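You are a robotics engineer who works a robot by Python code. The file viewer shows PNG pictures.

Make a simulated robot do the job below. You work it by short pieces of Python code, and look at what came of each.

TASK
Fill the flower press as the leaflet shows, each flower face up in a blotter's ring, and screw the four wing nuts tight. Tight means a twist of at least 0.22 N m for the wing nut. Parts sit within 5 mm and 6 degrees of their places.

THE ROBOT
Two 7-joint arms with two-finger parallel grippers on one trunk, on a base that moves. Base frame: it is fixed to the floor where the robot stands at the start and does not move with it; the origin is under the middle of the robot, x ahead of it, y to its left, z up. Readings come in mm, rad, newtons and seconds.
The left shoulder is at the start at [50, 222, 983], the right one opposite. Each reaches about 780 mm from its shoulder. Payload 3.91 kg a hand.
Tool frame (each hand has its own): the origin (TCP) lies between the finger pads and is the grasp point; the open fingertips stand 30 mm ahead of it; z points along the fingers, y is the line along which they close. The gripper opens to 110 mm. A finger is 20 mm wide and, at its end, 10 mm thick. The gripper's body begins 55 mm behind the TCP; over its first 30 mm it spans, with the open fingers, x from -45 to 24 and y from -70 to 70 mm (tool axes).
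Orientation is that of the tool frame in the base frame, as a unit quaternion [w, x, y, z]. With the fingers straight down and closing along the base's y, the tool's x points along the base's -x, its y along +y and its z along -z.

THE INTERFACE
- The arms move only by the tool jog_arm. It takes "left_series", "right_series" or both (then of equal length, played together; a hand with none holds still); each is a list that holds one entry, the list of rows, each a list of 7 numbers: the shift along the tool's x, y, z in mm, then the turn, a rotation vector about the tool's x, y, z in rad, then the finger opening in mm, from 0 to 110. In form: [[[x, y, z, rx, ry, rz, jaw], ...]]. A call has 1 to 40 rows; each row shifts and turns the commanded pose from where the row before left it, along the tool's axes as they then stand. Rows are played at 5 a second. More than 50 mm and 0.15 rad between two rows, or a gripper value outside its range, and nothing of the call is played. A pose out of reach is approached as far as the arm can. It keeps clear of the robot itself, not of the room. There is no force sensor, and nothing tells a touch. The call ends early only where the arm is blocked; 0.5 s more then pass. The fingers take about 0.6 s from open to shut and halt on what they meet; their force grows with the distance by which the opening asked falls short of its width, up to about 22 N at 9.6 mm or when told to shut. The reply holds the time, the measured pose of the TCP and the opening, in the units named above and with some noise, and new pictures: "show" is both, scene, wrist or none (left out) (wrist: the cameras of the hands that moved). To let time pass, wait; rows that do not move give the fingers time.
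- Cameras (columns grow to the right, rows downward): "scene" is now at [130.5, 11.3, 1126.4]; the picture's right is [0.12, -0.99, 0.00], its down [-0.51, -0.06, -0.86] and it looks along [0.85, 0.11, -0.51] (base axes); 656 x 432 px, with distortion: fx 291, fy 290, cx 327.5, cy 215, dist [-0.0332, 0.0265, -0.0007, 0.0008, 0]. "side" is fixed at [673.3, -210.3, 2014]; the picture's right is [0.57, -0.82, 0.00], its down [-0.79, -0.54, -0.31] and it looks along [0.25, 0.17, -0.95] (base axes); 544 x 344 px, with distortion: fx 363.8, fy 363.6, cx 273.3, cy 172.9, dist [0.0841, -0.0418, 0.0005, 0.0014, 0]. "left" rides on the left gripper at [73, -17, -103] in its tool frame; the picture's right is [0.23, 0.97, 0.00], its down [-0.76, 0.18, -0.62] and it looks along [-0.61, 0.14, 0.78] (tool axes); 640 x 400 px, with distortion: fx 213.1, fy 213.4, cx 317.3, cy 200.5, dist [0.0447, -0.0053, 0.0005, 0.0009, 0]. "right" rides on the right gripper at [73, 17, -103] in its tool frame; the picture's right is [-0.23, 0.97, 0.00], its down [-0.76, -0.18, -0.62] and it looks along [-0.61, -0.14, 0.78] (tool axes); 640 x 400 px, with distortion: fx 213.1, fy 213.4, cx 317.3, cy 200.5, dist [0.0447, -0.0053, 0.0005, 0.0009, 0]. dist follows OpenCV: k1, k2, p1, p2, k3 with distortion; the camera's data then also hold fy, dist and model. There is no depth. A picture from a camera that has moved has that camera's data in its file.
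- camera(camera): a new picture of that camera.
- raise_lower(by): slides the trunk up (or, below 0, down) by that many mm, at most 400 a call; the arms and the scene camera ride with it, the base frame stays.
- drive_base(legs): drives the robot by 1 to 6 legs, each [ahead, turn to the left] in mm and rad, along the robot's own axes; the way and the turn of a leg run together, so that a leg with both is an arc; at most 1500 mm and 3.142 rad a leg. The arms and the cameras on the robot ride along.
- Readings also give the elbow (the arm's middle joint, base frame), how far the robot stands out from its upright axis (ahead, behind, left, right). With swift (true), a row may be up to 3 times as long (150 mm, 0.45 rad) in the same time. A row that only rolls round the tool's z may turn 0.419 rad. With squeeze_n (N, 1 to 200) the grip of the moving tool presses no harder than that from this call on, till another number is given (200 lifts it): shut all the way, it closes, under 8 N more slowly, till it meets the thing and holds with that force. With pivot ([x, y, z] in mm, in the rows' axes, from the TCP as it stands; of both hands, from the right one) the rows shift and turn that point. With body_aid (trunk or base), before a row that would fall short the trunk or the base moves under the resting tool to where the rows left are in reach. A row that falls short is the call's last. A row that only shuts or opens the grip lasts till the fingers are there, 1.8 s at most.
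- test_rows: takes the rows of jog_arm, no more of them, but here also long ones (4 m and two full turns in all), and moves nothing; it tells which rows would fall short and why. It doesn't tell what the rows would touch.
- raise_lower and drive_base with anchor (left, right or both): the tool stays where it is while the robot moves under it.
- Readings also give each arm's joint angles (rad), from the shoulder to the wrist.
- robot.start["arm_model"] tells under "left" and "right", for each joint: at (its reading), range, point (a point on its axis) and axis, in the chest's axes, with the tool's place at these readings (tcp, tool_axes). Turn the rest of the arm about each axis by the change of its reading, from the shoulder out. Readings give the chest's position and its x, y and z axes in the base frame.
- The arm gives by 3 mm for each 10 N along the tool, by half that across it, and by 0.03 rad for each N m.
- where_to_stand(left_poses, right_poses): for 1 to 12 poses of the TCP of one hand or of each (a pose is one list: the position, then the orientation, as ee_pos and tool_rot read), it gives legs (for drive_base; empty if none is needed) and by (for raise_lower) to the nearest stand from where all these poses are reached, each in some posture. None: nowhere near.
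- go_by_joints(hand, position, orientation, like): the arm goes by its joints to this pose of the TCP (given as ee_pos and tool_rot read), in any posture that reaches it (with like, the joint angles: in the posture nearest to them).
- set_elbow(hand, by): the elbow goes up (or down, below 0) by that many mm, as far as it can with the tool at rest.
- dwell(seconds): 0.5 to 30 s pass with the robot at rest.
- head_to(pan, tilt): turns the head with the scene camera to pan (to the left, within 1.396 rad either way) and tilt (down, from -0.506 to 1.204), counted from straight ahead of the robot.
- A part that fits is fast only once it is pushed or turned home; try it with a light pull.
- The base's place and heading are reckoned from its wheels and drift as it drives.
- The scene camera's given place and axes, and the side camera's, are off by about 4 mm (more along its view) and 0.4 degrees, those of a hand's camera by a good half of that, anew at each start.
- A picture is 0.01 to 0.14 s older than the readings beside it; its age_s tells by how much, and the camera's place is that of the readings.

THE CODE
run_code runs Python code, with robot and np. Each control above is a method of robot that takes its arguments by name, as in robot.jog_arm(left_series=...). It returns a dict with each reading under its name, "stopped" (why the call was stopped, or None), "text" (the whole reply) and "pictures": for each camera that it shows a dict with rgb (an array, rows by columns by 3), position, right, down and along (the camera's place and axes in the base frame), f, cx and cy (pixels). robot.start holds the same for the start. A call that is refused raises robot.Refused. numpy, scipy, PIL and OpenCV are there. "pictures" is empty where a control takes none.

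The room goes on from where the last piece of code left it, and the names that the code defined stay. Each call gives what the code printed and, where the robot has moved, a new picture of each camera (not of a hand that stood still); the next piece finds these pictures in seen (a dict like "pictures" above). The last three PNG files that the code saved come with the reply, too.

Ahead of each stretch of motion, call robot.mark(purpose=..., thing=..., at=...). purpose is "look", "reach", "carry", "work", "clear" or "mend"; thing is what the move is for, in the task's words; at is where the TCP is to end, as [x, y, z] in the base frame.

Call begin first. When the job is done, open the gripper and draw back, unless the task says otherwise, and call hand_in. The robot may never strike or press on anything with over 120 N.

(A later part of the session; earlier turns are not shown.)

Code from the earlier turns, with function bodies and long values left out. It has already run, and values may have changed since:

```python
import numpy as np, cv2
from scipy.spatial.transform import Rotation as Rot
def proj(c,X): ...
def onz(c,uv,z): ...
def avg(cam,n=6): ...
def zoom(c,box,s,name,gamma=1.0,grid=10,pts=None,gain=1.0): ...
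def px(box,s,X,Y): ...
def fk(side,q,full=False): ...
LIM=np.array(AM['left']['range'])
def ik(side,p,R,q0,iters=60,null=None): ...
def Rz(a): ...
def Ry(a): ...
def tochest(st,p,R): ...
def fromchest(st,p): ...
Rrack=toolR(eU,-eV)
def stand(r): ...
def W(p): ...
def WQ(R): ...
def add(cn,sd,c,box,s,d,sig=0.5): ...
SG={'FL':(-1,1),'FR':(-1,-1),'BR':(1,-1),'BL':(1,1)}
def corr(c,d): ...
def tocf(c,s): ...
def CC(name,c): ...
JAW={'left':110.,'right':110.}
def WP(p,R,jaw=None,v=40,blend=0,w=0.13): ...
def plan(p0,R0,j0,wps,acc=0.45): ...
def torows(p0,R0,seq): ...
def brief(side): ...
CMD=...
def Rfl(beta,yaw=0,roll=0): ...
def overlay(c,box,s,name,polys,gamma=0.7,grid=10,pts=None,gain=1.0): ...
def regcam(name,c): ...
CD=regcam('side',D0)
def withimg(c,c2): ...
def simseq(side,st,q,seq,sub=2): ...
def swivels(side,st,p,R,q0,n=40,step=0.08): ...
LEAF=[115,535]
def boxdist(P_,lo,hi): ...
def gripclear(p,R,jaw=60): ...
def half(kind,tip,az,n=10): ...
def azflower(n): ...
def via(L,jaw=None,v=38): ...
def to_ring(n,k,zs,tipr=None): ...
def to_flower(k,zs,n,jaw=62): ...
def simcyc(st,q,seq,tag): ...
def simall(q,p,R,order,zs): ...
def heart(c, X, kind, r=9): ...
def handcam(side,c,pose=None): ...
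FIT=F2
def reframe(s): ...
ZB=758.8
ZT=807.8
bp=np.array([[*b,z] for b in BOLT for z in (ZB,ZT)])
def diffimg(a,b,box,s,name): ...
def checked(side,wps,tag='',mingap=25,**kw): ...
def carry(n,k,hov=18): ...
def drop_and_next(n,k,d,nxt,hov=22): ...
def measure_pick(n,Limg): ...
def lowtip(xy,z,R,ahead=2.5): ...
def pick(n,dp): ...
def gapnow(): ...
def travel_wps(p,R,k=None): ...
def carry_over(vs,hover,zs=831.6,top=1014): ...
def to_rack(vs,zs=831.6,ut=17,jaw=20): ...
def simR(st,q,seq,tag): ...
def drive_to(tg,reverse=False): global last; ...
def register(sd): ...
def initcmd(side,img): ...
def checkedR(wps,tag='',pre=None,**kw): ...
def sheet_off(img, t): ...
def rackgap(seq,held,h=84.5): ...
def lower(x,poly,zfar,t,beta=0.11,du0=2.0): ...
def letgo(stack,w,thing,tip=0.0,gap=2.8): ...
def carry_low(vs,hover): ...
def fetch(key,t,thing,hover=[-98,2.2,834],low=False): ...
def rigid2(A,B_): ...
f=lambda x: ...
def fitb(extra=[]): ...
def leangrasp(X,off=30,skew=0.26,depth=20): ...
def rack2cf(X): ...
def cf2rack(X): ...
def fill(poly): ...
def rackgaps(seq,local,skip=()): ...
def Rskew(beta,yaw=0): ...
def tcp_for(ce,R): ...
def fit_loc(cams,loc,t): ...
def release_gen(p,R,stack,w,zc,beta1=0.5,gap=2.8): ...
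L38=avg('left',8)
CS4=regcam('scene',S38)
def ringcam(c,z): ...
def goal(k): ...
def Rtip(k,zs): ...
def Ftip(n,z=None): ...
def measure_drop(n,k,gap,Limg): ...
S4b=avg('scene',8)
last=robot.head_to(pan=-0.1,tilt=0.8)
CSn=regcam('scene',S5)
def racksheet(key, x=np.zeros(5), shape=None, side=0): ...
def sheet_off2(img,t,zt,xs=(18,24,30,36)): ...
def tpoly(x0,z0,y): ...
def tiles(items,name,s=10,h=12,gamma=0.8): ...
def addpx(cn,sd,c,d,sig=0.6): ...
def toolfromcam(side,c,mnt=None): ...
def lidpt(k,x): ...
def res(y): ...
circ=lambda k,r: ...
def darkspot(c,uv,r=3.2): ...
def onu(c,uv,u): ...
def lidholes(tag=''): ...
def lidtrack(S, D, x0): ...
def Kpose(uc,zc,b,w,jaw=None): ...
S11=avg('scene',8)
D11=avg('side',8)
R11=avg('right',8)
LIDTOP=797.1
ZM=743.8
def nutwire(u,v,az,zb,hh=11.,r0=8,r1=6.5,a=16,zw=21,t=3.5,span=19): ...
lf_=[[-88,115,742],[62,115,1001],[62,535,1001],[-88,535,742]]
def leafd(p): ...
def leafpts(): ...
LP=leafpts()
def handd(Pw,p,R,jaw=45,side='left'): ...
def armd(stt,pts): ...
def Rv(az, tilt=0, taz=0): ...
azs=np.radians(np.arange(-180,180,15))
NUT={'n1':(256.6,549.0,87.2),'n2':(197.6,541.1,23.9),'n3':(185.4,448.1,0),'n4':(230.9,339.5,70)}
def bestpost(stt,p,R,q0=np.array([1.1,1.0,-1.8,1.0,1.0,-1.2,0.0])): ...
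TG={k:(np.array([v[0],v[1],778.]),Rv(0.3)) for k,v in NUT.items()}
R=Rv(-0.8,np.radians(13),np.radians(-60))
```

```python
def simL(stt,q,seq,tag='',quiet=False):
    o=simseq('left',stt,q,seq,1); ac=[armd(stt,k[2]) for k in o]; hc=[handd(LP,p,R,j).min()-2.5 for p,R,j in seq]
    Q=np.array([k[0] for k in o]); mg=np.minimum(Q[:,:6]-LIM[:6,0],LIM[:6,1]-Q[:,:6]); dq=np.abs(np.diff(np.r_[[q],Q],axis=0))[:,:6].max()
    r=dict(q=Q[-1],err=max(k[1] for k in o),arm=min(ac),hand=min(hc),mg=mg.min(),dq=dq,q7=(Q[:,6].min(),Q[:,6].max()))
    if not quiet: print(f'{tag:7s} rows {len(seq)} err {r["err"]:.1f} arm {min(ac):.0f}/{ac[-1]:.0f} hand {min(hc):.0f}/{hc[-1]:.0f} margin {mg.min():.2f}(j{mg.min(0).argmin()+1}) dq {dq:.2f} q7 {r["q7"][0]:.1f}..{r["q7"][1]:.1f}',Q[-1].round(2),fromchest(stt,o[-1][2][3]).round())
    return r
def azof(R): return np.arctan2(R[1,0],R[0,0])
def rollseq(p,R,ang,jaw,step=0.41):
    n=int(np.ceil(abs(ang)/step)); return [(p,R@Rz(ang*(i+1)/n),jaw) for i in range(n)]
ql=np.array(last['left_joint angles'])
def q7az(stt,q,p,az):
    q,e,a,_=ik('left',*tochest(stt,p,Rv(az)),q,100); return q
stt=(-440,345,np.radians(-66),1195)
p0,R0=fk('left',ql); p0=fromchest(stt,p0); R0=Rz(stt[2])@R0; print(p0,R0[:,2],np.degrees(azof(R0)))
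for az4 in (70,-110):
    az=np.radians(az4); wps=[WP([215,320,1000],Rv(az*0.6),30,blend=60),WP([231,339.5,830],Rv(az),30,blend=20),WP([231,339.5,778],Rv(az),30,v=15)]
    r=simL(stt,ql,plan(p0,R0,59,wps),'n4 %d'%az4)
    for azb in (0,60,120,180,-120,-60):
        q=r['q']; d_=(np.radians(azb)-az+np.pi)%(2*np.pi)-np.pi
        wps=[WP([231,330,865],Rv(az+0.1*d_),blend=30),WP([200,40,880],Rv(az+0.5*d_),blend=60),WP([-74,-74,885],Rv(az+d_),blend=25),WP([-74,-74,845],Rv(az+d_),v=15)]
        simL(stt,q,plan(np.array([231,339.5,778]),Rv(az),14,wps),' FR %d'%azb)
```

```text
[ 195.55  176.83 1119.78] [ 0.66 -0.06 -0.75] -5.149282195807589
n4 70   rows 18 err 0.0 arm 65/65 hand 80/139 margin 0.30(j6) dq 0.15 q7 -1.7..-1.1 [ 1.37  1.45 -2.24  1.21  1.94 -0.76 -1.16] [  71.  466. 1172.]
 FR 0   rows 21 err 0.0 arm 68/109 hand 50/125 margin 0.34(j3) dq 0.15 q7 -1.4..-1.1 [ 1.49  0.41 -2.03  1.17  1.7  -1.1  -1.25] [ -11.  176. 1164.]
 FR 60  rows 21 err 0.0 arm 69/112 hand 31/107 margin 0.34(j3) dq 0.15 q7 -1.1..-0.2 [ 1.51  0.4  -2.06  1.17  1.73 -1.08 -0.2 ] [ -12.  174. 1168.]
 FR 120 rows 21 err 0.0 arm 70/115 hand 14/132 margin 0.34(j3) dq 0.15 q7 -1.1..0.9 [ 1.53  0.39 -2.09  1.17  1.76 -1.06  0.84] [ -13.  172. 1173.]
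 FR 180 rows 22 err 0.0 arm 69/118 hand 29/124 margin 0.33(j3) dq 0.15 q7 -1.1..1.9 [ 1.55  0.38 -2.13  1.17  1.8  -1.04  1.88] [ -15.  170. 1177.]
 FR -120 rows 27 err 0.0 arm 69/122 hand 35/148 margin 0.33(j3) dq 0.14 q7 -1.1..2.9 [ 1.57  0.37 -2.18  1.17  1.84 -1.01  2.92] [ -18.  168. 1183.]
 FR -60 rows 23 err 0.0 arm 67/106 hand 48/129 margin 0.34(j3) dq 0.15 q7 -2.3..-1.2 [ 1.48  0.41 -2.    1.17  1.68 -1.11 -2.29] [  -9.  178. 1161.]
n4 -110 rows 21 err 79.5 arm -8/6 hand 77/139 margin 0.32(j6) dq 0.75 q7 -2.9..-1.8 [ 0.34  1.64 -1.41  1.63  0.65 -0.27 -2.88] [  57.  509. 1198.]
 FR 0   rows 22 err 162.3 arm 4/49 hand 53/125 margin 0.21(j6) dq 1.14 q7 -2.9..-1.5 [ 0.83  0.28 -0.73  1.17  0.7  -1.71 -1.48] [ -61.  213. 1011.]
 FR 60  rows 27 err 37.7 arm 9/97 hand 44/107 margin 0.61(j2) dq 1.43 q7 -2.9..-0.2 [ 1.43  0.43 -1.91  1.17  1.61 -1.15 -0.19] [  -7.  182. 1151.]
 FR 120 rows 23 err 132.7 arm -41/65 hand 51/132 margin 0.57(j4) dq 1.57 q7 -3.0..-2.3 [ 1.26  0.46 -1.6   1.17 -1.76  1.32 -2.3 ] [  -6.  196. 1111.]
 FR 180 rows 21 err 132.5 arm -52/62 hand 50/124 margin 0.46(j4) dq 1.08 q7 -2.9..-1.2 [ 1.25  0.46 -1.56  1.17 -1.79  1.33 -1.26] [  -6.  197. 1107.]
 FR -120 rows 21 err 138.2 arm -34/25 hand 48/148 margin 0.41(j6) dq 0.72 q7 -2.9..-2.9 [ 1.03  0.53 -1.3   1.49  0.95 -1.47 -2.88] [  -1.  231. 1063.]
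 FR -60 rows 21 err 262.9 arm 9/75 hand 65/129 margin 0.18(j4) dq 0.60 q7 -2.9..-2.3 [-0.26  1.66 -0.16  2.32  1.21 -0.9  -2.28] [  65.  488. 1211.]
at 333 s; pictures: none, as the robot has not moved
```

```python
d2r=np.radians
def nut_to(p,R,key,az,tilt=0):
    u,v=NUT[key][:2]; Rn=Rv(az,tilt,az); a0=azof(R); tip=np.array([u,v,748+8*np.sin(tilt)]); pg=tip-30*Rn[:,2]
    return [WP(p+[0,0,45],R,30,v=25,blend=20),WP([205,20,885],Rv(a0+0.45*(az-a0)),30,blend=70),WP([max(u,225),min(v,330),865],Rv(a0+0.9*(az-a0),tilt*0.7,az),30,blend=60),WP(pg+[0,0,40],Rn,30,blend=15),WP(pg,Rn,30,v=15)]
def nut_back(p,R,az,k,azb,tilt=0):
    g=SG[k]; Rb=Rv(azb,tilt,azb); pb=np.array([74*g[0],74*g[1],ZT+4+8*np.sin(tilt)])-30*Rb[:,2]; f=lambda t:Rv(az+(azb-az)*t,tilt,az+(azb-az)*t)
    w=[WP(p+[0,0,50],R,v=25,blend=20),WP([max(p[0],235),300,875],f(0.15),blend=60),WP([215,10,885],f(0.55),blend=70)]
    if k[1]=='L': w.append(WP([pb[0]+20,-20,885],f(0.95),blend=40))
    return w+[WP(pb+[0,0,35],Rb,blend=15),WP(pb,Rb,v=15)]
def fullsim(stt,quiet=False):
    q=ql; p,R=fk('left',ql); p=fromchest(stt,p); R=Rz(stt[2])@R; res=[]
    for i,(key,az,k,azb,tl) in enumerate([('n4',70,'FR',90,0),('n3',0,'BR',90,0),('n2',24,'FL',80,0),('n1',-93,'BL',10,20)]):
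        az,azb,tl=d2r(az),d2r(azb),d2r(tl); w=nut_to(p,R,key,az,tl)
        if i==0: w=[WP([215,320,1000],Rv(az*0.6),30,blend=60)]+w[-2:]
        s_=plan(p,R,30,w); r=simL(stt,q,s_,key,quiet); res.append(r); q=r['q']; p,R=s_[-1][:2]
        s_=plan(p,R,14,nut_back(p,R,az,k,azb,tl)); r=simL(stt,q,s_,' '+k,quiet); res.append(r); q=r['q']; p,R=s_[-1][:2]
        if tl==0: s_=rollseq(p,R,np.pi,14); s_+=rollseq(p,s_[-1][1],-np.pi,45)
        else:
            tip=p+30*R[:,2]; s_=[(tip-30*Rv(a,tl,a)[:,2],Rv(a,tl,a),14) for a in np.linspace(azb,azb-d2r(110),15)]
        r=simL(stt,q,s_,'  turn',quiet); res.append(r); q=r['q']; p,R=s_[-1][:2]
    return res
for stt in [(-440,345,d2r(-66),1195),(-440,330,d2r(-66),1195),(-440,360,d2r(-66),1195),(-440,330,d2r(-58),1195),(-440,360,d2r(-72),1195),(-440,345,d2r(-66),1225),(-452,345,d2r(-66),1195),(-452,365,d2r(-66),1195)]:
    rs=fullsim(stt,True); print(np.round(stt,2),'err',[round(r['err']) for r in rs],'arm',[round(r['arm']) for r in rs],'mg',[round(float(r['mg']),2) for r in rs])
rs=fullsim((-440,345,d2r(-66),1195))
```

```text
[-440.    345.     -1.15 1195.  ] err [0, 0, 0, 0, 0, 20, 0, 0, 0, 130, 123, 26] arm [65, 69, 102, 32, 36, 43, 46, 31, 32, 32, 22, 13] mg [0.3, 0.34, 0.48, 0.16, 0.23, 0.56, 0.27, 0.34, 0.65, 0.42, 0.18, 0.43]
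[-440.    330.     -1.15 1195.  ] err [0, 0, 0, 0, 0, 20, 0, 0, 0, 77, 205, 19] arm [65, 69, 104, 27, 31, 43, 43, 33, 34, 18, -12, -12] mg [0.25, 0.27, 0.44, 0.11, 0.19, 0.5, 0.18, 0.27, 0.6, 0.54, 0.39, 0.22]
[-440.    360.     -1.15 1195.  ] err [0, 0, 0, 0, 0, 39, 0, 0, 0, 102, 111, 27] arm [65, 69, 102, 36, 39, 47, 40, 46, 72, 23, 11, 6] mg [0.3, 0.4, 0.52, 0.21, 0.27, 0.32, 0.13, 0.22, 0.46, 0.59, 0.11, 0.34]
[-440.    330.     -1.01 1195.  ] err [0, 0, 0, 0, 4, 42, 209, 371, 351, 349, 312, 27] arm [55, 60, 98, 33, 38, 42, 53, 31, 31, -39, -39, 10] mg [0.3, 0.34, 0.64, 0.43, 0.06, 0.1, 0.06, 0.06, 0.06, 0.06, 0.06, 0.4]
[-440.    360.     -1.26 1195.  ] err [0, 0, 0, 0, 0, 21, 0, 0, 0, 32, 133, 131] arm [69, 71, 110, 17, 22, 36, 42, -1, 0, 3, 24, 18] mg [0.03, 0.07, 0.32, 0.11, 0.18, 0.36, 0.16, 0.25, 0.52, 0.13, 0.56, 0.58]
[-440.    345.     -1.15 1225.  ] err [0, 0, 0, 0, 0, 47, 0, 0, 0, 42, 155, 130] arm [71, 77, 117, 44, 46, 46, 52, 55, 67, 24, 36, 36] mg [0.3, 0.31, 0.4, 0.03, 0.1, 0.4, 0.02, 0.13, 0.56, 0.65, 0.39, 0.39]
[-452.    345.     -1.15 1195.  ] err [0, 0, 0, 0, 0, 42, 0, 0, 0, 64, 82, 27] arm [60, 65, 106, 31, 35, 45, 43, 30, 30, 3, 3, 12] mg [0.3, 0.36, 0.48, 0.16, 0.23, 0.46, 0.31, 0.38, 0.63, 0.21, 0.13, 0.42]
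[-452.    365.     -1.15 1195.  ] err [0, 169, 169, 0, 10, 43, 3, 120, 110, 159, 55, 0] arm [59, 48, 48, 36, 28, 66, 47, 12, 15, -50, 29, 14] mg [0.3, 0.03, 0.03, 0.37, 0.01, 0.2, 0.19, 0.08, 0.08, 0.08, 0.17, 0.44]
n4      rows 18 err 0.0 arm 65/65 hand 80/139 margin 0.30(j6) dq 0.14 q7 -1.7..-1.1 [ 1.37  1.45 -2.24  1.21  1.94 -0.76 -1.16] [  71.  466. 1172.]
 FR     rows 22 err 0.0 arm 69/113 hand 36/129 margin 0.34(j3) dq 0.17 q7 -1.1..0.3 [ 1.52  0.39 -2.09  1.16  1.76 -1.06  0.32] [ -14.  172. 1170.]
  turn  rows 16 err 0.0 arm 102/112 hand 105/129 margin 0.48(j3) dq 0.02 q7 -2.8..0.3 [ 1.51  0.39 -2.08  1.16  1.75 -1.06  0.32] [ -14.  173. 1169.]
n3      rows 24 err 0.0 arm 32/32 hand 35/101 margin 0.16(j3) dq 0.15 q7 -2.4..0.3 [ 1.56  1.81 -2.41  1.45  1.71 -0.73 -2.42] [  27.  562. 1181.]
 BR     rows 22 err 0.0 arm 36/66 hand 69/83 margin 0.23(j3) dq 0.19 q7 -2.4..-0.2 [ 1.41  0.4  -2.03  0.6   1.93 -1.16 -0.26] [ -13.  179. 1141.]
  turn  rows 16 err 19.8 arm 43/48 hand 83/83 margin 0.56(j3) dq 0.45 q7 -3.0..-0.2 [ 1.26  0.43 -1.51  0.6   1.47 -1.3  -0.24] [ -12.  190. 1111.]
n2      rows 23 err 0.0 arm 46/46 hand 65/111 margin 0.27(j3) dq 0.16 q7 -2.6..-0.2 [ 1.13  1.79 -2.3   1.27  2.31 -0.57 -2.55] [  32.  555. 1204.]
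 FL     rows 28 err 0.0 arm 31/31 hand 14/25 margin 0.34(j3) dq 0.20 q7 -2.5..0.4 [ 1.05  0.91 -1.47  1.86  1.18 -1.36  0.38] [  57.  322. 1098.]
  turn  rows 16 err 0.0 arm 32/32 hand 5/25 margin 0.65(j6) dq 0.04 q7 -2.7..0.4 [ 1.06  0.91 -1.48  1.86  1.18 -1.36  0.38] [  58.  322. 1099.]
n1      rows 32 err 130.5 arm 32/32 hand -22/160 margin 0.42(j3) dq 0.96 q7 -2.9..0.4 [ 0.6   1.65 -1.51  1.58  1.02 -1.08 -2.89] [  56.  511. 1198.]
 BL     rows 27 err 123.2 arm 22/34 hand 9/20 margin 0.18(j4) dq 0.90 q7 -2.9..-1.8 [ 1.37  1.01 -1.88  1.21  2.03 -1.13 -1.79] [  73.  332. 1154.]
  turn  rows 15 err 25.6 arm 13/19 hand 20/26 margin 0.43(j6) dq 0.30 q7 -2.9..-1.8 [ 1.2   0.84 -1.58  1.43  1.26 -1.57 -2.93] [  54.  292. 1118.]
at 333 s; pictures: none, as the robot has not moved
```

```python
def fullsim(stt,quiet=False,plan_=None):
    res=[]; plan_=plan_ or [('n4',70,'FR',45,0),('n3',0,'BR',80,0),('n2',24,'FL',15,0),('n1',-93,'BL',15,20)]
    for i,(key,az,k,azb,tl) in enumerate(plan_):
        az,azb,tl=d2r(az),d2r(azb),d2r(tl)
        if i==0:
            p=np.array([*NUT[key][:2],900.]); R=Rv(az); q,e,a,pts=ik('left',*tochest(stt,p,R),[1.4,1.45,-2.1,1.3,-1.3,0.9,2.0],100); w=nut_to(p,R,key,az,tl)[-2:]
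            if not quiet: print('start',q.round(2),e)
        else: w=nut_to(p,R,key,az,tl)
        s_=plan(p,R,30,w); r=simL(stt,q,s_,key,quiet); res.append(r); q=r['q']; p,R=s_[-1][:2]
        s_=plan(p,R,14,nut_back(p,R,az,k,azb,tl)); r=simL(stt,q,s_,' '+k,quiet); res.append(r); q=r['q']; p,R=s_[-1][:2]
        if tl==0: s_=rollseq(p,R,np.pi,14); s_+=rollseq(p,s_[-1][1],-np.pi,45)
        else:
            tip=p+30*R[:,2]; s_=[(tip-30*Rv(a,tl,a)[:,2],Rv(a,tl,a),14) for a in np.linspace(azb,azb-d2r(110),15)]
        r=simL(stt,q,s_,'  turn',quiet); res.append(r); q=r['q']; p,R=s_[-1][:2]
    return res
for stt in [(-440,345,d2r(-66),1195),(-440,330,d2r(-66),1195),(-440,360,d2r(-66),1195),(-440,330,d2r(-58),1195),(-440,360,d2r(-72),1195),(-440,345,d2r(-66),1225),(-452,345,d2r(-66),1195),(-440,345,d2r(-62),1210)]:
    rs=fullsim(stt,True); print(np.round(stt,2),'err',[round(r['err']) for r in rs],'arm',[round(r['arm']) for r in rs],'mg',[round(float(r['mg']),2) for r in rs])
rs=fullsim((-440,345,d2r(-66),1195))
```

```text
[-440.    345.     -1.15 1195.  ] err [0, 0, 0, 0, 0, 0, 0, 0, 0, 0, 27, 0] arm [66, 70, 103, 30, 33, 62, 25, 31, 84, 46, 33, 33] mg [0.27, 0.29, 0.47, 0.12, 0.19, 0.5, 0.08, 0.16, 0.17, 0.02, 0.0, 0.03]
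[-440.    330.     -1.15 1195.  ] err [0, 0, 0, 0, 0, 0, 0, 0, 0, 0, 58, 51] arm [65, 69, 103, 27, 31, 61, 21, 27, 82, 46, 8, 8] mg [0.25, 0.27, 0.47, 0.11, 0.19, 0.49, 0.09, 0.16, 0.13, 0.03, 0.0, 0.09]
[-440.    360.     -1.15 1195.  ] err [0, 0, 0, 0, 0, 0, 0, 0, 0, 0, 33, 0] arm [66, 70, 105, 33, 36, 66, 30, 35, 86, 46, 33, 33] mg [0.3, 0.31, 0.47, 0.14, 0.2, 0.32, 0.08, 0.15, 0.21, 0.0, 0.0, 0.03]
[-440.    330.     -1.01 1195.  ] err [0, 0, 0, 0, 4, 1, 0, 0, 0, 0, 37, 0] arm [58, 63, 104, 33, 36, 74, 35, 39, 85, 46, 27, 13] mg [0.43, 0.34, 0.52, 0.27, 0.0, 0.1, 0.06, 0.15, 0.27, 0.22, 0.13, 0.42]
[-440.    360.     -1.26 1195.  ] err [0, 0, 0, 0, 0, 0, 0, 0, 0, 0, 74, 62] arm [69, 72, 103, 25, 30, 62, 21, 27, 83, 46, -5, -6] mg [0.17, 0.2, 0.46, 0.12, 0.19, 0.48, 0.16, 0.21, 0.12, 0.01, 0.02, 0.02]
[-440.    345.     -1.15 1225.  ] err [0, 0, 0, 0, 0, 0, 0, 0, 0, 0, 32, 0] arm [72, 77, 116, 44, 46, 72, 48, 55, 67, 44, 33, 33] mg [0.29, 0.29, 0.41, 0.0, 0.08, 0.4, 0.04, 0.14, 0.56, 0.55, 0.0, 0.03]
[-452.    345.     -1.15 1195.  ] err [0, 0, 0, 0, 0, 0, 0, 0, 0, 0, 60, 45] arm [61, 65, 108, 28, 32, 66, 23, 29, 86, 46, 1, -1] mg [0.29, 0.29, 0.45, 0.11, 0.18, 0.46, 0.05, 0.13, 0.18, 0.03, 0.05, 0.07]
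[-440.    345.     -1.08 1210.  ] err [0, 0, 0, 0, 5, 3, 217, 219, 158, 151, 127, 0] arm [65, 71, 112, 40, 42, 78, -41, -41, -34, -47, -47, -34] mg [0.38, 0.35, 0.48, 0.18, 0.02, 0.02, 0.01, 0.01, 0.01, 0.01, 0.01, 0.09]
start [ 1.65  1.73 -1.98  1.46 -1.55  1.23  2.1 ] 0.002910666647590713
n4      rows 7 err 0.0 arm 66/66 hand 88/139 margin 0.27(j3) dq 0.12 q7 2.0..2.1 [ 1.41  1.45 -2.29  1.21 -1.19  0.75  1.98] [  71.  465. 1174.]
 FR     rows 22 err 0.0 arm 70/114 hand 58/105 margin 0.29(j3) dq 0.17 q7 2.0..2.7 [ 1.53  0.38 -2.11  1.16 -1.37  1.05  2.67] [ -15.  171. 1172.]
  turn  rows 16 err 0.0 arm 103/114 hand 105/105 margin 0.47(j3) dq 0.02 q7 -0.5..2.7 [ 1.52  0.39 -2.1   1.16 -1.38  1.05  2.67] [ -14.  172. 1171.]
n3      rows 24 err 0.0 arm 30/30 hand 58/101 margin 0.12(j3) dq 0.15 q7 0.7..2.7 [ 1.62  1.83 -2.44  1.45 -1.46  0.75  0.73] [  24.  566. 1176.]
 BR     rows 22 err 0.0 arm 33/68 hand 73/83 margin 0.19(j3) dq 0.18 q7 0.7..2.7 [ 1.42  0.4  -2.08  0.6  -1.17  1.15  2.7 ] [ -14.  177. 1144.]
  turn  rows 16 err 0.0 arm 62/67 hand 83/83 margin 0.50(j3) dq 0.02 q7 -0.4..2.7 [ 1.42  0.4  -2.07  0.6  -1.17  1.15  2.7 ] [ -13.  177. 1143.]
n2      rows 23 err 0.0 arm 25/25 hand 70/111 margin 0.08(j3) dq 0.16 q7 0.8..2.7 [ 1.8   2.04 -2.48  1.26 -1.44  0.87  0.8 ] [ -16.  606. 1152.]
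 FL     rows 28 err 0.0 arm 31/84 hand 6/6 margin 0.16(j3) dq 0.20 q7 0.8..2.5 [ 1.67  0.78 -2.28  1.86 -1.7   0.94  2.51] [  55.  267. 1204.]
  turn  rows 16 err 0.0 arm 84/84 hand 6/6 margin 0.17(j3) dq 0.02 q7 -0.6..2.5 [ 1.67  0.78 -2.28  1.86 -1.69  0.94  2.51] [  55.  266. 1205.]
n1      rows 26 err 0.0 arm 46/68 hand -2/160 margin 0.02(j3) dq 0.22 q7 -1.1..2.5 [ 1.36  1.53 -2.55  1.   -1.16  0.77 -1.08] [  63.  493. 1174.]
 BL     rows 27 err 27.2 arm 33/33 hand 5/16 margin 0.00(j3) dq 0.50 q7 -1.0..1.3 [ 1.72  0.88 -2.54  1.24 -0.64  0.89  1.24] [  67.  298. 1209.]
  turn  rows 15 err 0.0 arm 33/45 hand 16/28 margin 0.03(j3) dq 0.07 q7 -0.1..1.2 [ 1.66  0.59 -2.48  1.15 -1.11  1.2  -0.15] [  29.  220. 1203.]
at 333 s; pictures: none, as the robot has not moved
```

```python
st=stand(last); print(st)
def rob2cf(stt,p,R): return np.r_[(Rz(stt[2])@[p[0],p[1],0])[:2]+stt[:2],p[2]],Rz(stt[2])@R
Ft=(-440,345,d2r(-65),1190)
for pr_,yw,pit in (((385,45,797),45,0),((380,20,797),45,0),((385,20,797),38,0.0),((385,0,800),42,-0.1)):
    pk,Rk=rob2cf(st,pr_,Rz(d2r(yw))@Ry(pit)@Rrack)
    wps=[WP([-150,-5,822],Rfl(0.42,roll=-0.15),blend=12,v=15),WP(pk,Rk,v=20)]
    seq=plan(*CMD['right'],JAW['right'],wps); simR(st,last['right_joint angles'],seq,'park'); print(robot.test_rows(right_series=[torows(*CMD['right'],seq)])['text'][:150])
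    pe,Re=rob2cf(Ft,pr_,Rz(d2r(yw))@Ry(pit)@Rrack); ce=handcam('right',R11,(pe,Re)); print(pk.round(),pe.round(),ce['position'].round(),proj(ce,bp[1::2]).round().tolist())
```

```text
(np.float64(-530.5794153938793), np.float64(-36.46427647596168), -0.053074751533781356, np.float64(1189.8))
park   rows 17 err 0.0 margin 0.48 dq 0.06 wrist r 198 [ 0.82  0.34 -2.09  1.47 -1.34 -1.03 -0.76] [-295. -356.  988.]
every row is in reach
[-144.  -12.  797.] [-237.   15.  797.] [-338.   37.  869.] [[220.0, 130.0], [340.0, 89.0], [305.0, 79.0], [222.0, 106.0]]
park   rows 17 err 0.0 margin 0.47 dq 0.06 wrist r 196 [ 0.82  0.42 -2.1   1.52 -1.38 -1.04 -0.74] [-301. -376.  992.]
every row is in reach
[-150.  -37.  797.] [-261.    9.  797.] [-363.   31.  869.] [[215.0, 126.0], [328.0, 89.0], [298.0, 79.0], [219.0, 104.0]]
park   rows 17 err 0.0 margin 0.50 dq 0.05 wrist r 197 [ 0.78  0.39 -2.06  1.52 -1.28 -1.12 -0.84] [-306. -367.  983.]
every row is in reach
[-145.  -37.  797.] [-259.    5.  797.] [-357.   38.  869.] [[192.0, 137.0], [307.0, 95.0], [274.0, 86.0], [192.0, 114.0]]
park   rows 17 err 0.0 margin 0.48 dq 0.06 wrist r 196 [ 0.78  0.43 -2.09  1.46 -1.47 -1.15 -0.67] [-309. -379.  986.]
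every row is in reach
[-146.  -57.  800.] [-277.   -4.  800.] [-384.   25.  861.] [[205.0, 144.0], [311.0, 111.0], [286.0, 105.0], [211.0, 127.0]]
at 333 s; pictures: scene, side
```

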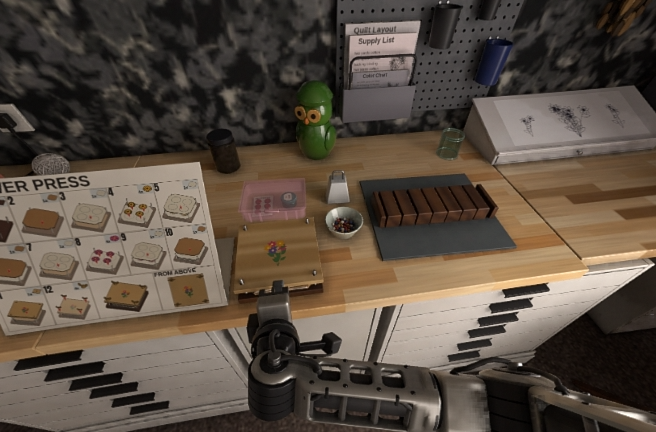

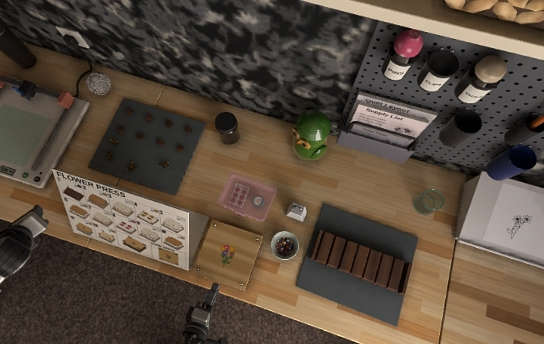

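```python
PARK=((385,70,797),Rz(d2r(45))@Rrack); pk,Rk=rob2cf(st,*PARK)
robot.mark(purpose='clear',thing='lid',at=[float(v) for v in W(pk)])
checkedR([WP([-152,2,820],Rfl(0.42,roll=-0.15),blend=12,v=15),WP(pk,Rk,v=20)],'park')
robot.mark(purpose='reach',thing='first wing nut',at=[float(v) for v in W(np.array([199,190,1115.]))])
drive_to((-440,345,d2r(-65)),reverse=True)
last=robot.head_to(pan=0.6,tilt=0.85)
S12=avg('scene',10); R12=avg('right',10); L12=avg('left',10); D12=avg('side',8)
print(stand(last))
```

```text
park   rows 17 err 0.0 margin 0.48 dq 0.06 wrist r 198 [ 0.82  0.27 -2.09  1.43 -1.29 -1.04 -0.79] [-290. -334.  984.]
right t 337.0 stop None p [-142.6   11.9  797.2] z [0.74 0.67 0.  ] y [ 0.67 -0.74  0.01] open 23.2 q [ 0.82  0.27 -2.09  1.43 -1.29 -1.04 -0.79] elb [-289. -337.  984.]
   rows 17 err [-0.2 -1.1  0.2] [-3.2 -5.1 -0.9] mrad chest z 1189.4
[[0, -1.7508678041325867], [-392.1708333567191, 0], [0, 0.6694785418700544]]
None [-428.17  345.62   -1.14 1189.  ] 345.6
(np.float64(-428.11650872781024), np.float64(345.8074629418776), -1.1410747515337814, np.float64(1189.0))
at 347 s; pictures: scene, right, left, side
```

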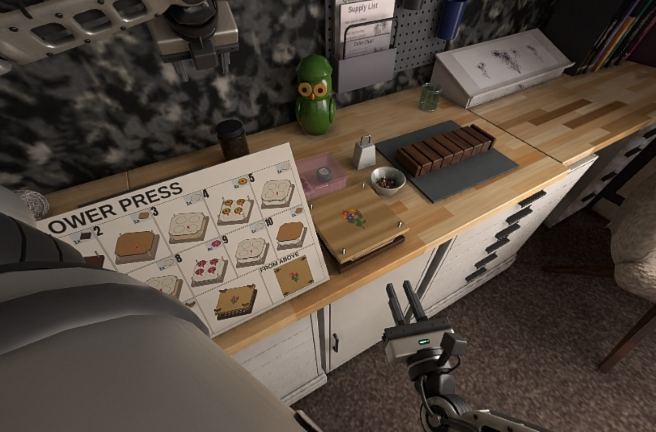

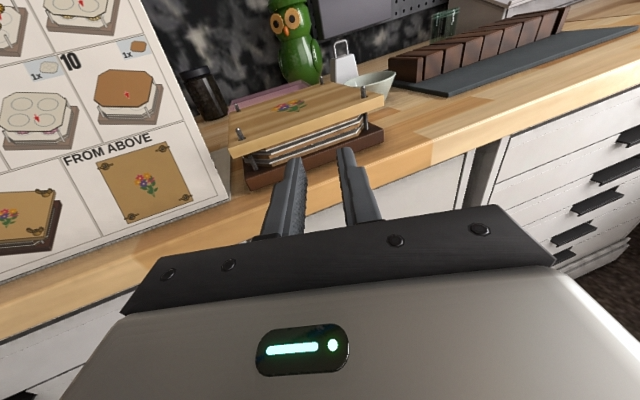

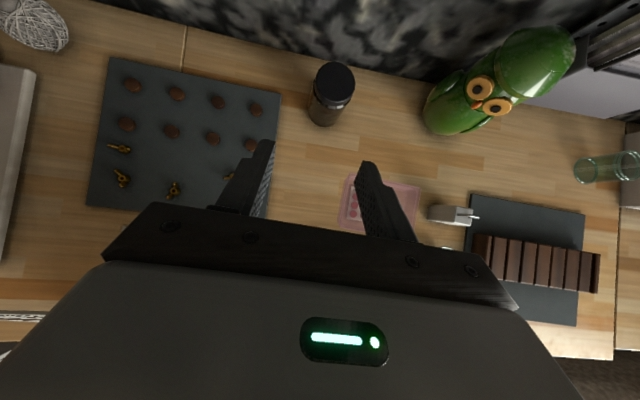

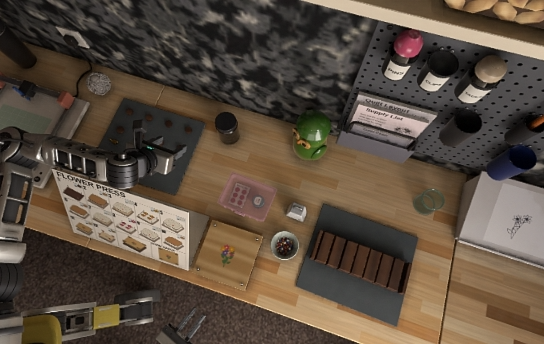

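```python
bxs=(305,170,420,285); zoom(S12,bxs,8,'a.png',0.7)
bxr=(215,70,395,200); zoom(R12,bxr,6,'b.png',0.7)
bxl=(80,50,290,215); zoom(L12,bxl,5,'c.png',0.6)
```

```text
at 347 s; pictures: a.png, b.png, c.png
```

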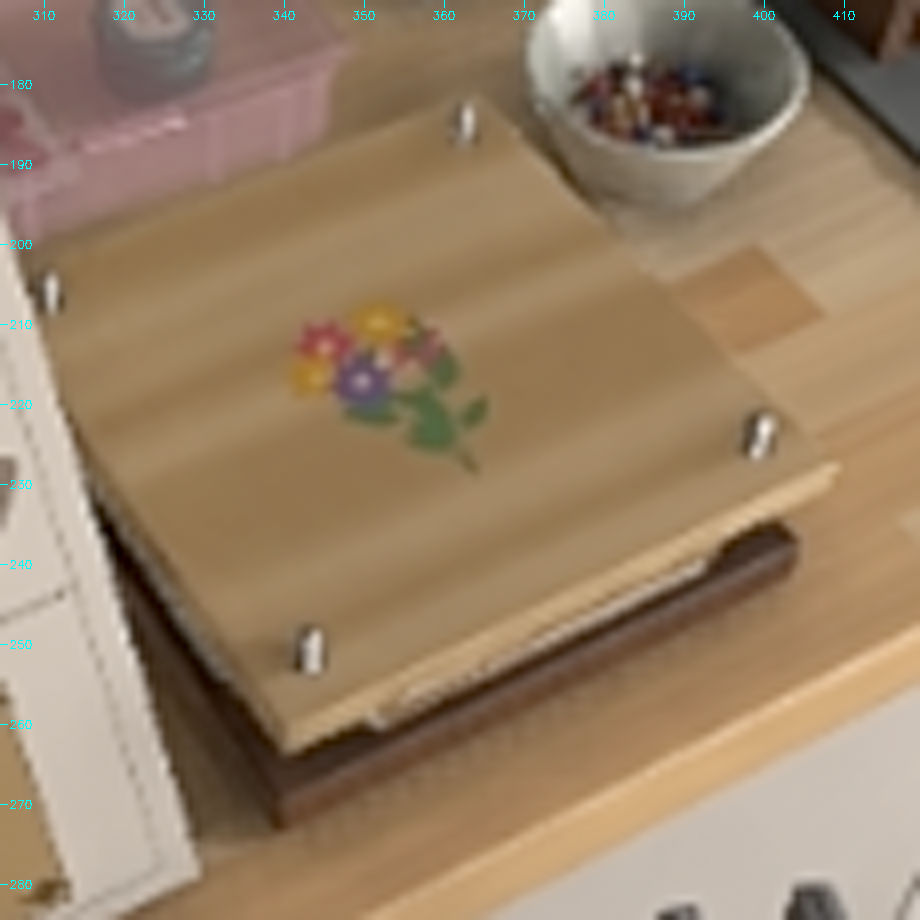

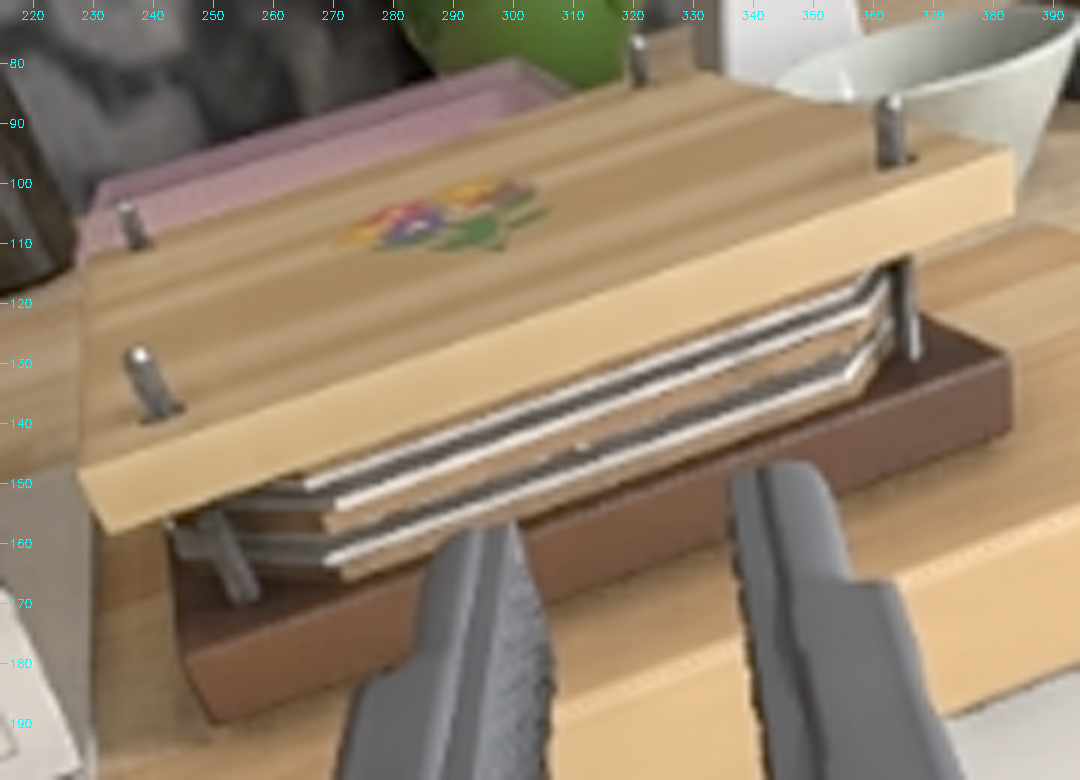

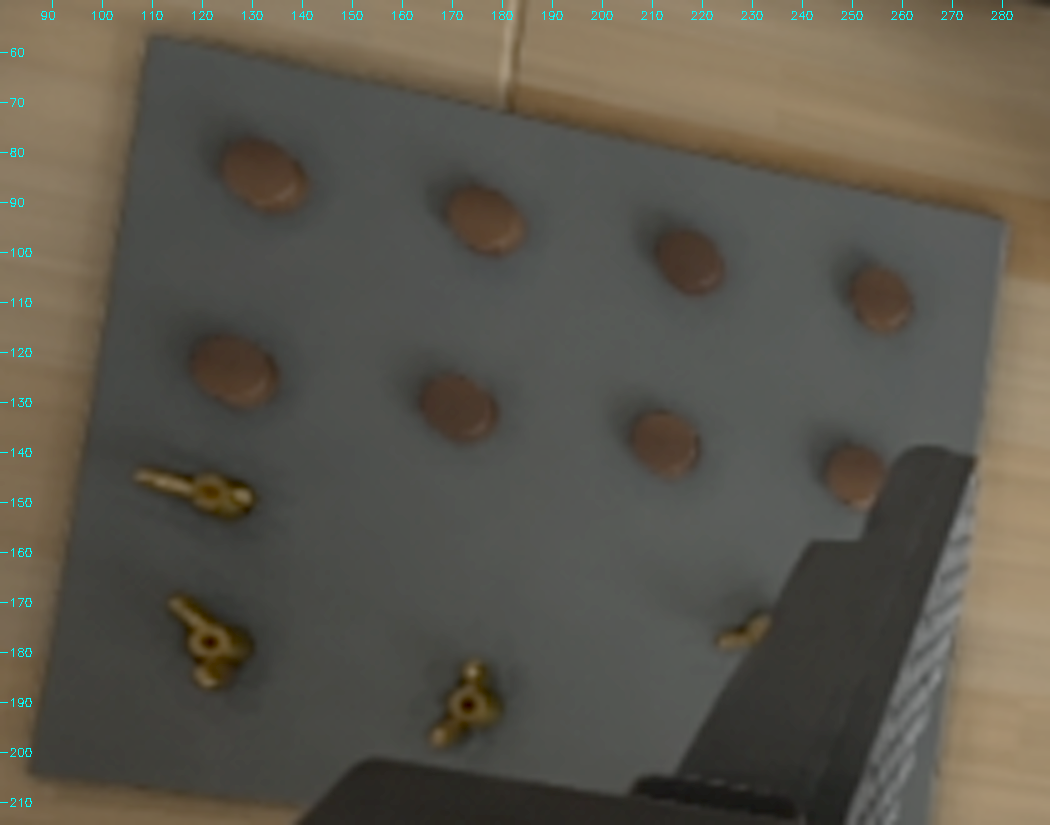

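```python
add('scene',6,S12,bxs,8,dict(tFL=(312,632),tFR=(764,415),tBR=(466,104),tBL=(50,274)))
add('scene',6,S12,bxs,8,dict(cFL=(274,796),cFR=(798,540)),sig=0.9)
add('right',6,R12,bxr,6,dict(tFL=(138,349),tFR=(889,97),tBR=(638,37),tBL=(126,203),bFL=(247,598),bFR=(910,357)),sig=0.7)
add('right',6,R12,bxr,6,dict(cFL=(187,657),cFR=(1012,353)),sig=1.5)
add('left',6,L12,bxl,5,dict(Nn1=(211,493),Nn2=(210,641),Nn3=(467,705),Mbr=(1006,218)),sig=0.5)
register(6); st=stand(last); initcmd('right',R12); initcmd('left',L12); CSn=regcam('scene',S12); CS6=CSn; CR6=regcam('right',R12)
print(CSn['position']-CC('scene',S12)['position'],CR6['position']-CC('right',R12)['position'],CR6['position'])
cl=CC('left',L12)
for k,(w1,w2) in dict(n1=((143,477),(243,496)),n2=((178,603),(208,680)),n3=((474,670),(442,737))).items():
    a=onz(cl,np.array([px(bxl,5,*w1),px(bxl,5,*w2)]),765.); d_=a[0]-a[1]; print(k,a.mean(0).round(1),np.degrees(np.arctan2(d_[1],d_[0])).round(1),np.linalg.norm(d_).round(1),FIT['N'+k].round(1))
overlay(CR6,bxr,6,'b.png',[[[90*a,90*b,LIDTOP] for a,b in SG.values()],[[90*a,90*b,ZB] for a,b in SG.values()]],pts=bp)
cl=tocf(corr(L38,FIT['left']),FIT['st4']); q_=proj(cl,[FIT['Nn4']])[0]; bx_=(int(q_[0])-20,int(q_[1])-20,int(q_[0])+20,int(q_[1])+20); print(bx_)
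overlay(cl,bx_,16,'a.png',nutwire(230.9,339.5,d2r(70),ZM,a=14.8,zw=21.3),gamma=0.6)
```

```text
stand frame [688.4569, -34.4445, 0.2482] rms 0.59 max 1.7 view shifts [[-0.3, 0.1, 0.0], [0.3, 1.0, 0.5], [0.2, -0.0, 0.1]]
stand [-447.87  346.48   -1.11 1189.  ]
right [-217.48   31.97  797.36]
left [ 193.1   203.95 1114.51]
[ 0.14 -0.02 -0.08] [ 0.33 -0.85 -0.76] [-319.4    51.49  868.77]
n1 [255.3 548.5 765. ] 87.5 32.9 [256.2 549.3 754.9]
n2 [196.1 540.6 765. ] 26.2 31.1 [197.1 541.2 754.9]
n3 [184.8 448.2 765. ] -15.1 29.2 [185.4 448.1 755. ]
(184, 150, 224, 190)
at 347 s; pictures: b.png, a.png
```

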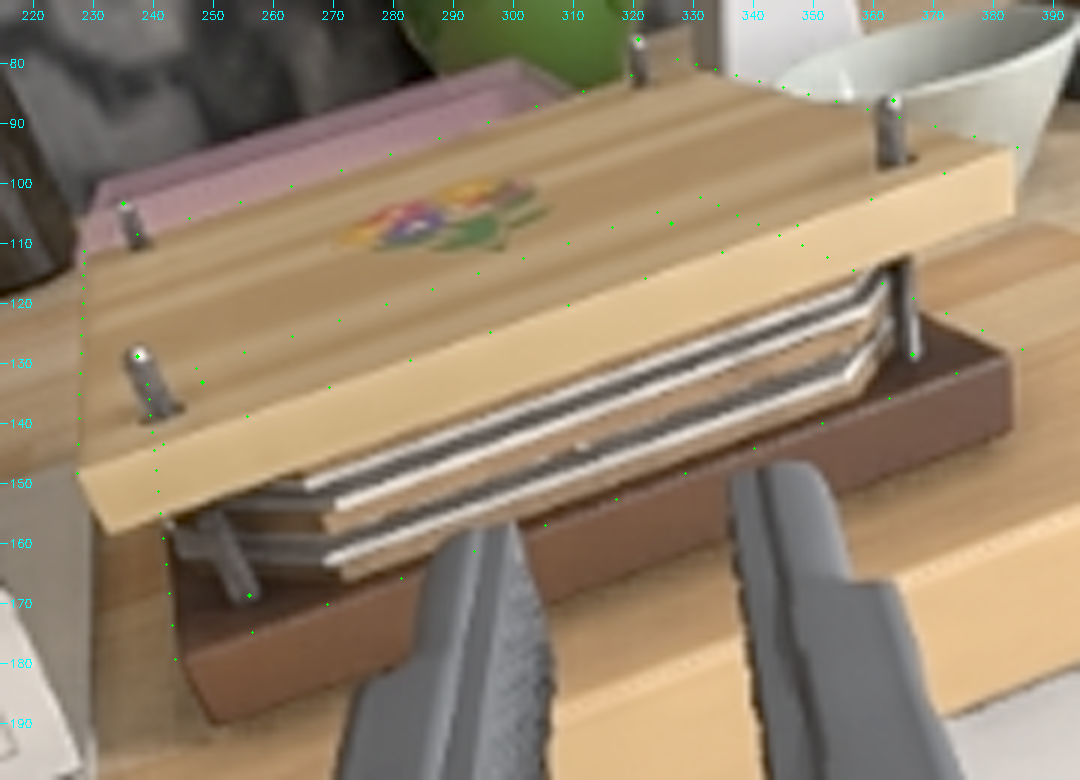

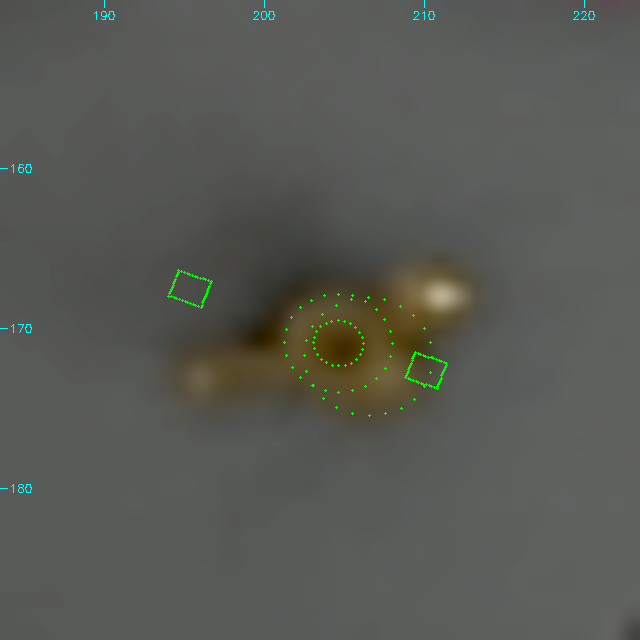

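```python
a=onz(cl,np.array([px(bx_,16,200,378),px(bx_,16,440,296)]),765.); d_=a[0]-a[1]; print(a.mean(0),np.degrees(np.arctan2(d_[1],d_[0])))
NUT={'n1':(256.0,549.0,87.5),'n2':(196.9,541.0,25.0),'n3':(185.2,448.1,-15.0),'n4':(230.9,339.5,float(np.degrees(np.arctan2(d_[1],d_[0]))))}
ql=np.array(last['left_joint angles']); print(ql,st)
def jpath(stt,q0,q1,n=25):
    rows=[]
    for t in np.linspace(0,1,n):
        q=q0+(q1-q0)*t; tcp,Rt,pts,ax=fk('left',q,True); p=fromchest(stt,tcp); R=Rz(stt[2])@Rt; rows.append((p,armd(stt,pts),handd(LP,p,R,60).min()))
    print(' arm',round(min(r[1] for r in rows)),'hand',round(min(r[2] for r in rows)),'tcp',[r[0].round().astype(int).tolist() for r in rows[::4]])
for key,az in (('n1',-92.5),('n1',87.5),('n2',25),('n3',-15)):
    p=np.array([*NUT[key][:2],880.]); R=Rv(d2r(az))
    q,e,a,pts=ik('left',*tochest(st,p,R),[1.3,1.6,-1.9,1.1,-1.4,1.0,d2r(az)+0.75],100)
    for q1,pts in sorted(swivels('left',st,p,R,q,n=6,step=0.12),key=lambda o:o[0][2])[::3]:
        r=simL(st,q1,plan(p,R,30,[WP([p[0],p[1],778],R)]),key+' %d'%az)
    print(q.round(2)); jpath(st,ql,q)
```

```text
[230.   338.08 765.  ] 111.17678327739556
[ 1.78  1.49 -1.56  1.97  0.95 -1.7  -1.72] (np.float64(-447.86613227969747), np.float64(346.48146880344194), -1.1091939948816065, np.float64(1189.0))
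n1 -92  rows 5 err 0.0 arm -11/-11 hand 120/162 margin 0.07(j3) dq 0.29 q7 -1.5..-1.3 [ 2.65  2.13 -2.5   0.84 -1.99  1.31 -1.49] [ -20.  566. 1051.]
n1 -92  rows 5 err 0.0 arm 62/62 hand 120/162 margin 0.03(j3) dq 0.52 q7 -1.7..-1.3 [ 1.23  1.52 -2.54  0.84 -0.4   0.76 -1.74] [  48.  516. 1165.]
n1 -92  rows 5 err 0.0 arm 62/62 hand 120/162 margin 0.02(j3) dq 0.32 q7 -1.7..-1.4 [ 1.24  1.52 -2.55  0.84 -0.4   0.76 -1.74] [  48.  516. 1165.]
n1 -92  rows 5 err 0.0 arm 61/61 hand 120/162 margin 0.45(j3) dq 0.17 q7 -1.7..-1.5 [ 0.87  1.54 -2.12  0.84 -0.47  0.77 -1.71] [  45.  520. 1163.]
n1 -92  rows 5 err 0.0 arm 60/60 hand 120/162 margin 0.76(j2) dq 0.10 q7 -1.7..-1.5 [ 0.47  1.54 -1.69  0.84 -0.51  0.77 -1.69] [  44.  523. 1162.]
[ 1.32  1.87 -1.93  1.11 -1.21  1.08 -1.37]
 arm 103 hand 121 tcp [[194, 205, 1115], [286, 193, 1125], [343, 197, 1133], [360, 210, 1104], [349, 255, 1024], [316, 370, 926], [256, 549, 880]]
n1 87   rows 5 err 0.0 arm -11/-11 hand 120/162 margin 0.07(j3) dq 0.29 q7 1.7..1.8 [ 2.65  2.13 -2.5   0.84 -1.99  1.31  1.65] [ -20.  566. 1051.]
n1 87   rows 5 err 0.0 arm 62/62 hand 120/162 margin 0.03(j3) dq 0.52 q7 1.4..1.8 [ 1.24  1.52 -2.54  0.84 -0.4   0.76  1.41] [  48.  516. 1165.]
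n1 87   rows 5 err 0.0 arm 62/62 hand 120/162 margin 0.02(j3) dq 0.32 q7 1.4..1.8 [ 1.24  1.52 -2.55  0.84 -0.4   0.76  1.41] [  48.  516. 1165.]
n1 87   rows 5 err 0.0 arm 61/61 hand 120/162 margin 0.45(j3) dq 0.17 q7 1.4..1.7 [ 0.87  1.54 -2.12  0.84 -0.47  0.76  1.43] [  45.  520. 1163.]
n1 87   rows 5 err 0.0 arm 60/60 hand 120/162 margin 0.76(j2) dq 0.10 q7 1.5..1.6 [ 0.47  1.54 -1.69  0.84 -0.51  0.77  1.45] [  44.  523. 1162.]
[ 1.32  1.87 -1.93  1.11 -1.21  1.08  1.77]
 arm 103 hand 121 tcp [[194, 205, 1115], [286, 193, 1125], [343, 197, 1133], [360, 210, 1104], [349, 255, 1024], [316, 370, 926], [256, 549, 880]]
n2 25   rows 5 err 0.0 arm 3/3 hand 74/110 margin 0.19(j3) dq 0.12 q7 0.8..0.8 [ 2.29  2.24 -2.38  1.25 -1.93  1.26  0.79] [ -65.  617. 1063.]
n2 25   rows 5 err 0.0 arm 19/19 hand 74/110 margin 0.07(j3) dq 0.16 q7 0.8..0.9 [ 1.95  2.03 -2.49  1.25 -1.55  0.97  0.84] [ -30.  617. 1130.]
n2 25   rows 5 err 0.0 arm 35/35 hand 74/110 margin 0.15(j3) dq 0.17 q7 0.8..0.9 [ 1.49  1.83 -2.42  1.25 -1.15  0.72  0.77] [   6.  588. 1179.]
n2 25   rows 5 err 0.0 arm 42/42 hand 74/110 margin 0.43(j3) dq 0.12 q7 0.6..0.8 [ 1.    1.74 -2.13  1.25 -0.87  0.6   0.65] [  24.  563. 1198.]
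n2 25   rows 5 err 0.0 arm 46/46 hand 74/110 margin 0.60(j2) dq 0.10 q7 0.6..0.7 [ 0.57  1.71 -1.81  1.25 -0.69  0.55  0.55] [  33.  548. 1205.]
[ 1.32  2.06 -1.9   1.47 -1.37  1.03  0.88]
 arm 85 hand 76 tcp [[194, 205, 1115], [277, 197, 1129], [318, 200, 1142], [318, 208, 1114], [293, 249, 1032], [253, 361, 931], [197, 541, 880]]
n3 -15  rows 5 err 0.0 arm -42/-42 hand 63/101 margin 0.01(j3) dq 0.17 q7 0.3..0.4 [ 2.47  2.24 -2.53  1.42 -2.06  1.34  0.35] [ -53.  594. 1042.]
n3 -15  rows 5 err 0.0 arm 20/20 hand 63/101 margin 0.01(j3) dq 0.16 q7 0.5..0.5 [ 1.86  1.82 -2.56  1.42 -1.53  0.86  0.47] [   9.  580. 1155.]
n3 -15  rows 5 err 0.0 arm 33/33 hand 63/101 margin 0.37(j3) dq 0.12 q7 0.4..0.5 [ 1.31  1.71 -2.2   1.42 -1.34  0.71  0.44] [  28.  557. 1184.]
n3 -15  rows 5 err 0.0 arm 38/38 hand 63/101 margin 0.66(j2) dq 0.09 q7 0.4..0.5 [ 0.86  1.68 -1.82  1.42 -1.25  0.65  0.42] [  34.  545. 1194.]
n3 -15  rows 5 err 0.0 arm 40/40 hand 63/101 margin 0.65(j2) dq 0.09 q7 0.4..0.4 [ 0.44  1.68 -1.46  1.42 -1.17  0.6   0.39] [  39.  536. 1201.]
[ 1.33  1.95 -1.84  1.63 -1.5   1.08  0.5 ]
 arm 80 hand 65 tcp [[194, 205, 1115], [266, 181, 1139], [291, 163, 1161], [273, 151, 1136], [238, 177, 1049], [208, 277, 940], [185, 448, 880]]
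at 347 s; pictures: none, as the robot has not moved
```

```python
az=d2r(87.5); p=np.array([256.0,549.0,845.]); R=Rv(az)
q1,e,a,pts=ik('left',*tochest(st,p,R),[1.0,1.65,-2.1,1.0,-0.75,0.85,1.55],100); print(q1.round(2),e); jpath(st,ql,q1)
simL(st,q1,plan(p,R,30,[WP([p[0],p[1],778],R)]),'down')
robot.mark(purpose='reach',thing='first wing nut',at=[float(v) for v in W(np.array([256,549,779.]))])
last=robot.go_by_joints(hand='left',position=[float(v) for v in W(p)],orientation=[float(v) for v in WQ(R)],like=[float(v) for v in q1])
brief('left'); Ln=avg('left',10); initcmd('left',Ln); print(CMD['left'][1].round(3), last['chest position'])
cl=handcam('left',Ln); q_=proj(cl,[[256,549,755]])[0]; bxn=(int(q_[0])-35,int(q_[1])-35,int(q_[0])+35,int(q_[1])+35)
overlay(cl,bxn,12,'a.png',nutwire(256,549,az,ZM,a=14.8,zw=21.3),gamma=0.6)
```

```text
[ 1.07  1.77 -1.95  1.04 -0.94  0.91  1.67] 0.0009122188746390869
 arm 89 hand 129 tcp [[194, 205, 1115], [281, 194, 1099], [341, 200, 1082], [363, 219, 1039], [353, 269, 962], [316, 379, 878], [256, 549, 845]]
down    rows 4 err 0.0 arm 61/61 hand 130/162 margin 0.29(j3) dq 0.21 q7 1.4..1.6 [ 1.01  1.53 -2.28  0.84 -0.45  0.76  1.43] [  46.  519. 1164.]
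left t 351.8 stop None p [257.1 550.  847.1] z [-0. -0. -1.] y [ 1.   -0.04 -0.  ] open 59.3 q [ 1.01  1.76 -1.93  1.03 -0.9   0.9   1.66] elb [  24.  562. 1206.]
left [257.06 549.42 845.77]
[[ 0.04  1.   -0.01]
 [ 1.   -0.04 -0.  ]
 [-0.   -0.01 -1.  ]] [169.1, 192.4, 1190.7]
at 352 s; pictures: scene, left, side, a.png
```

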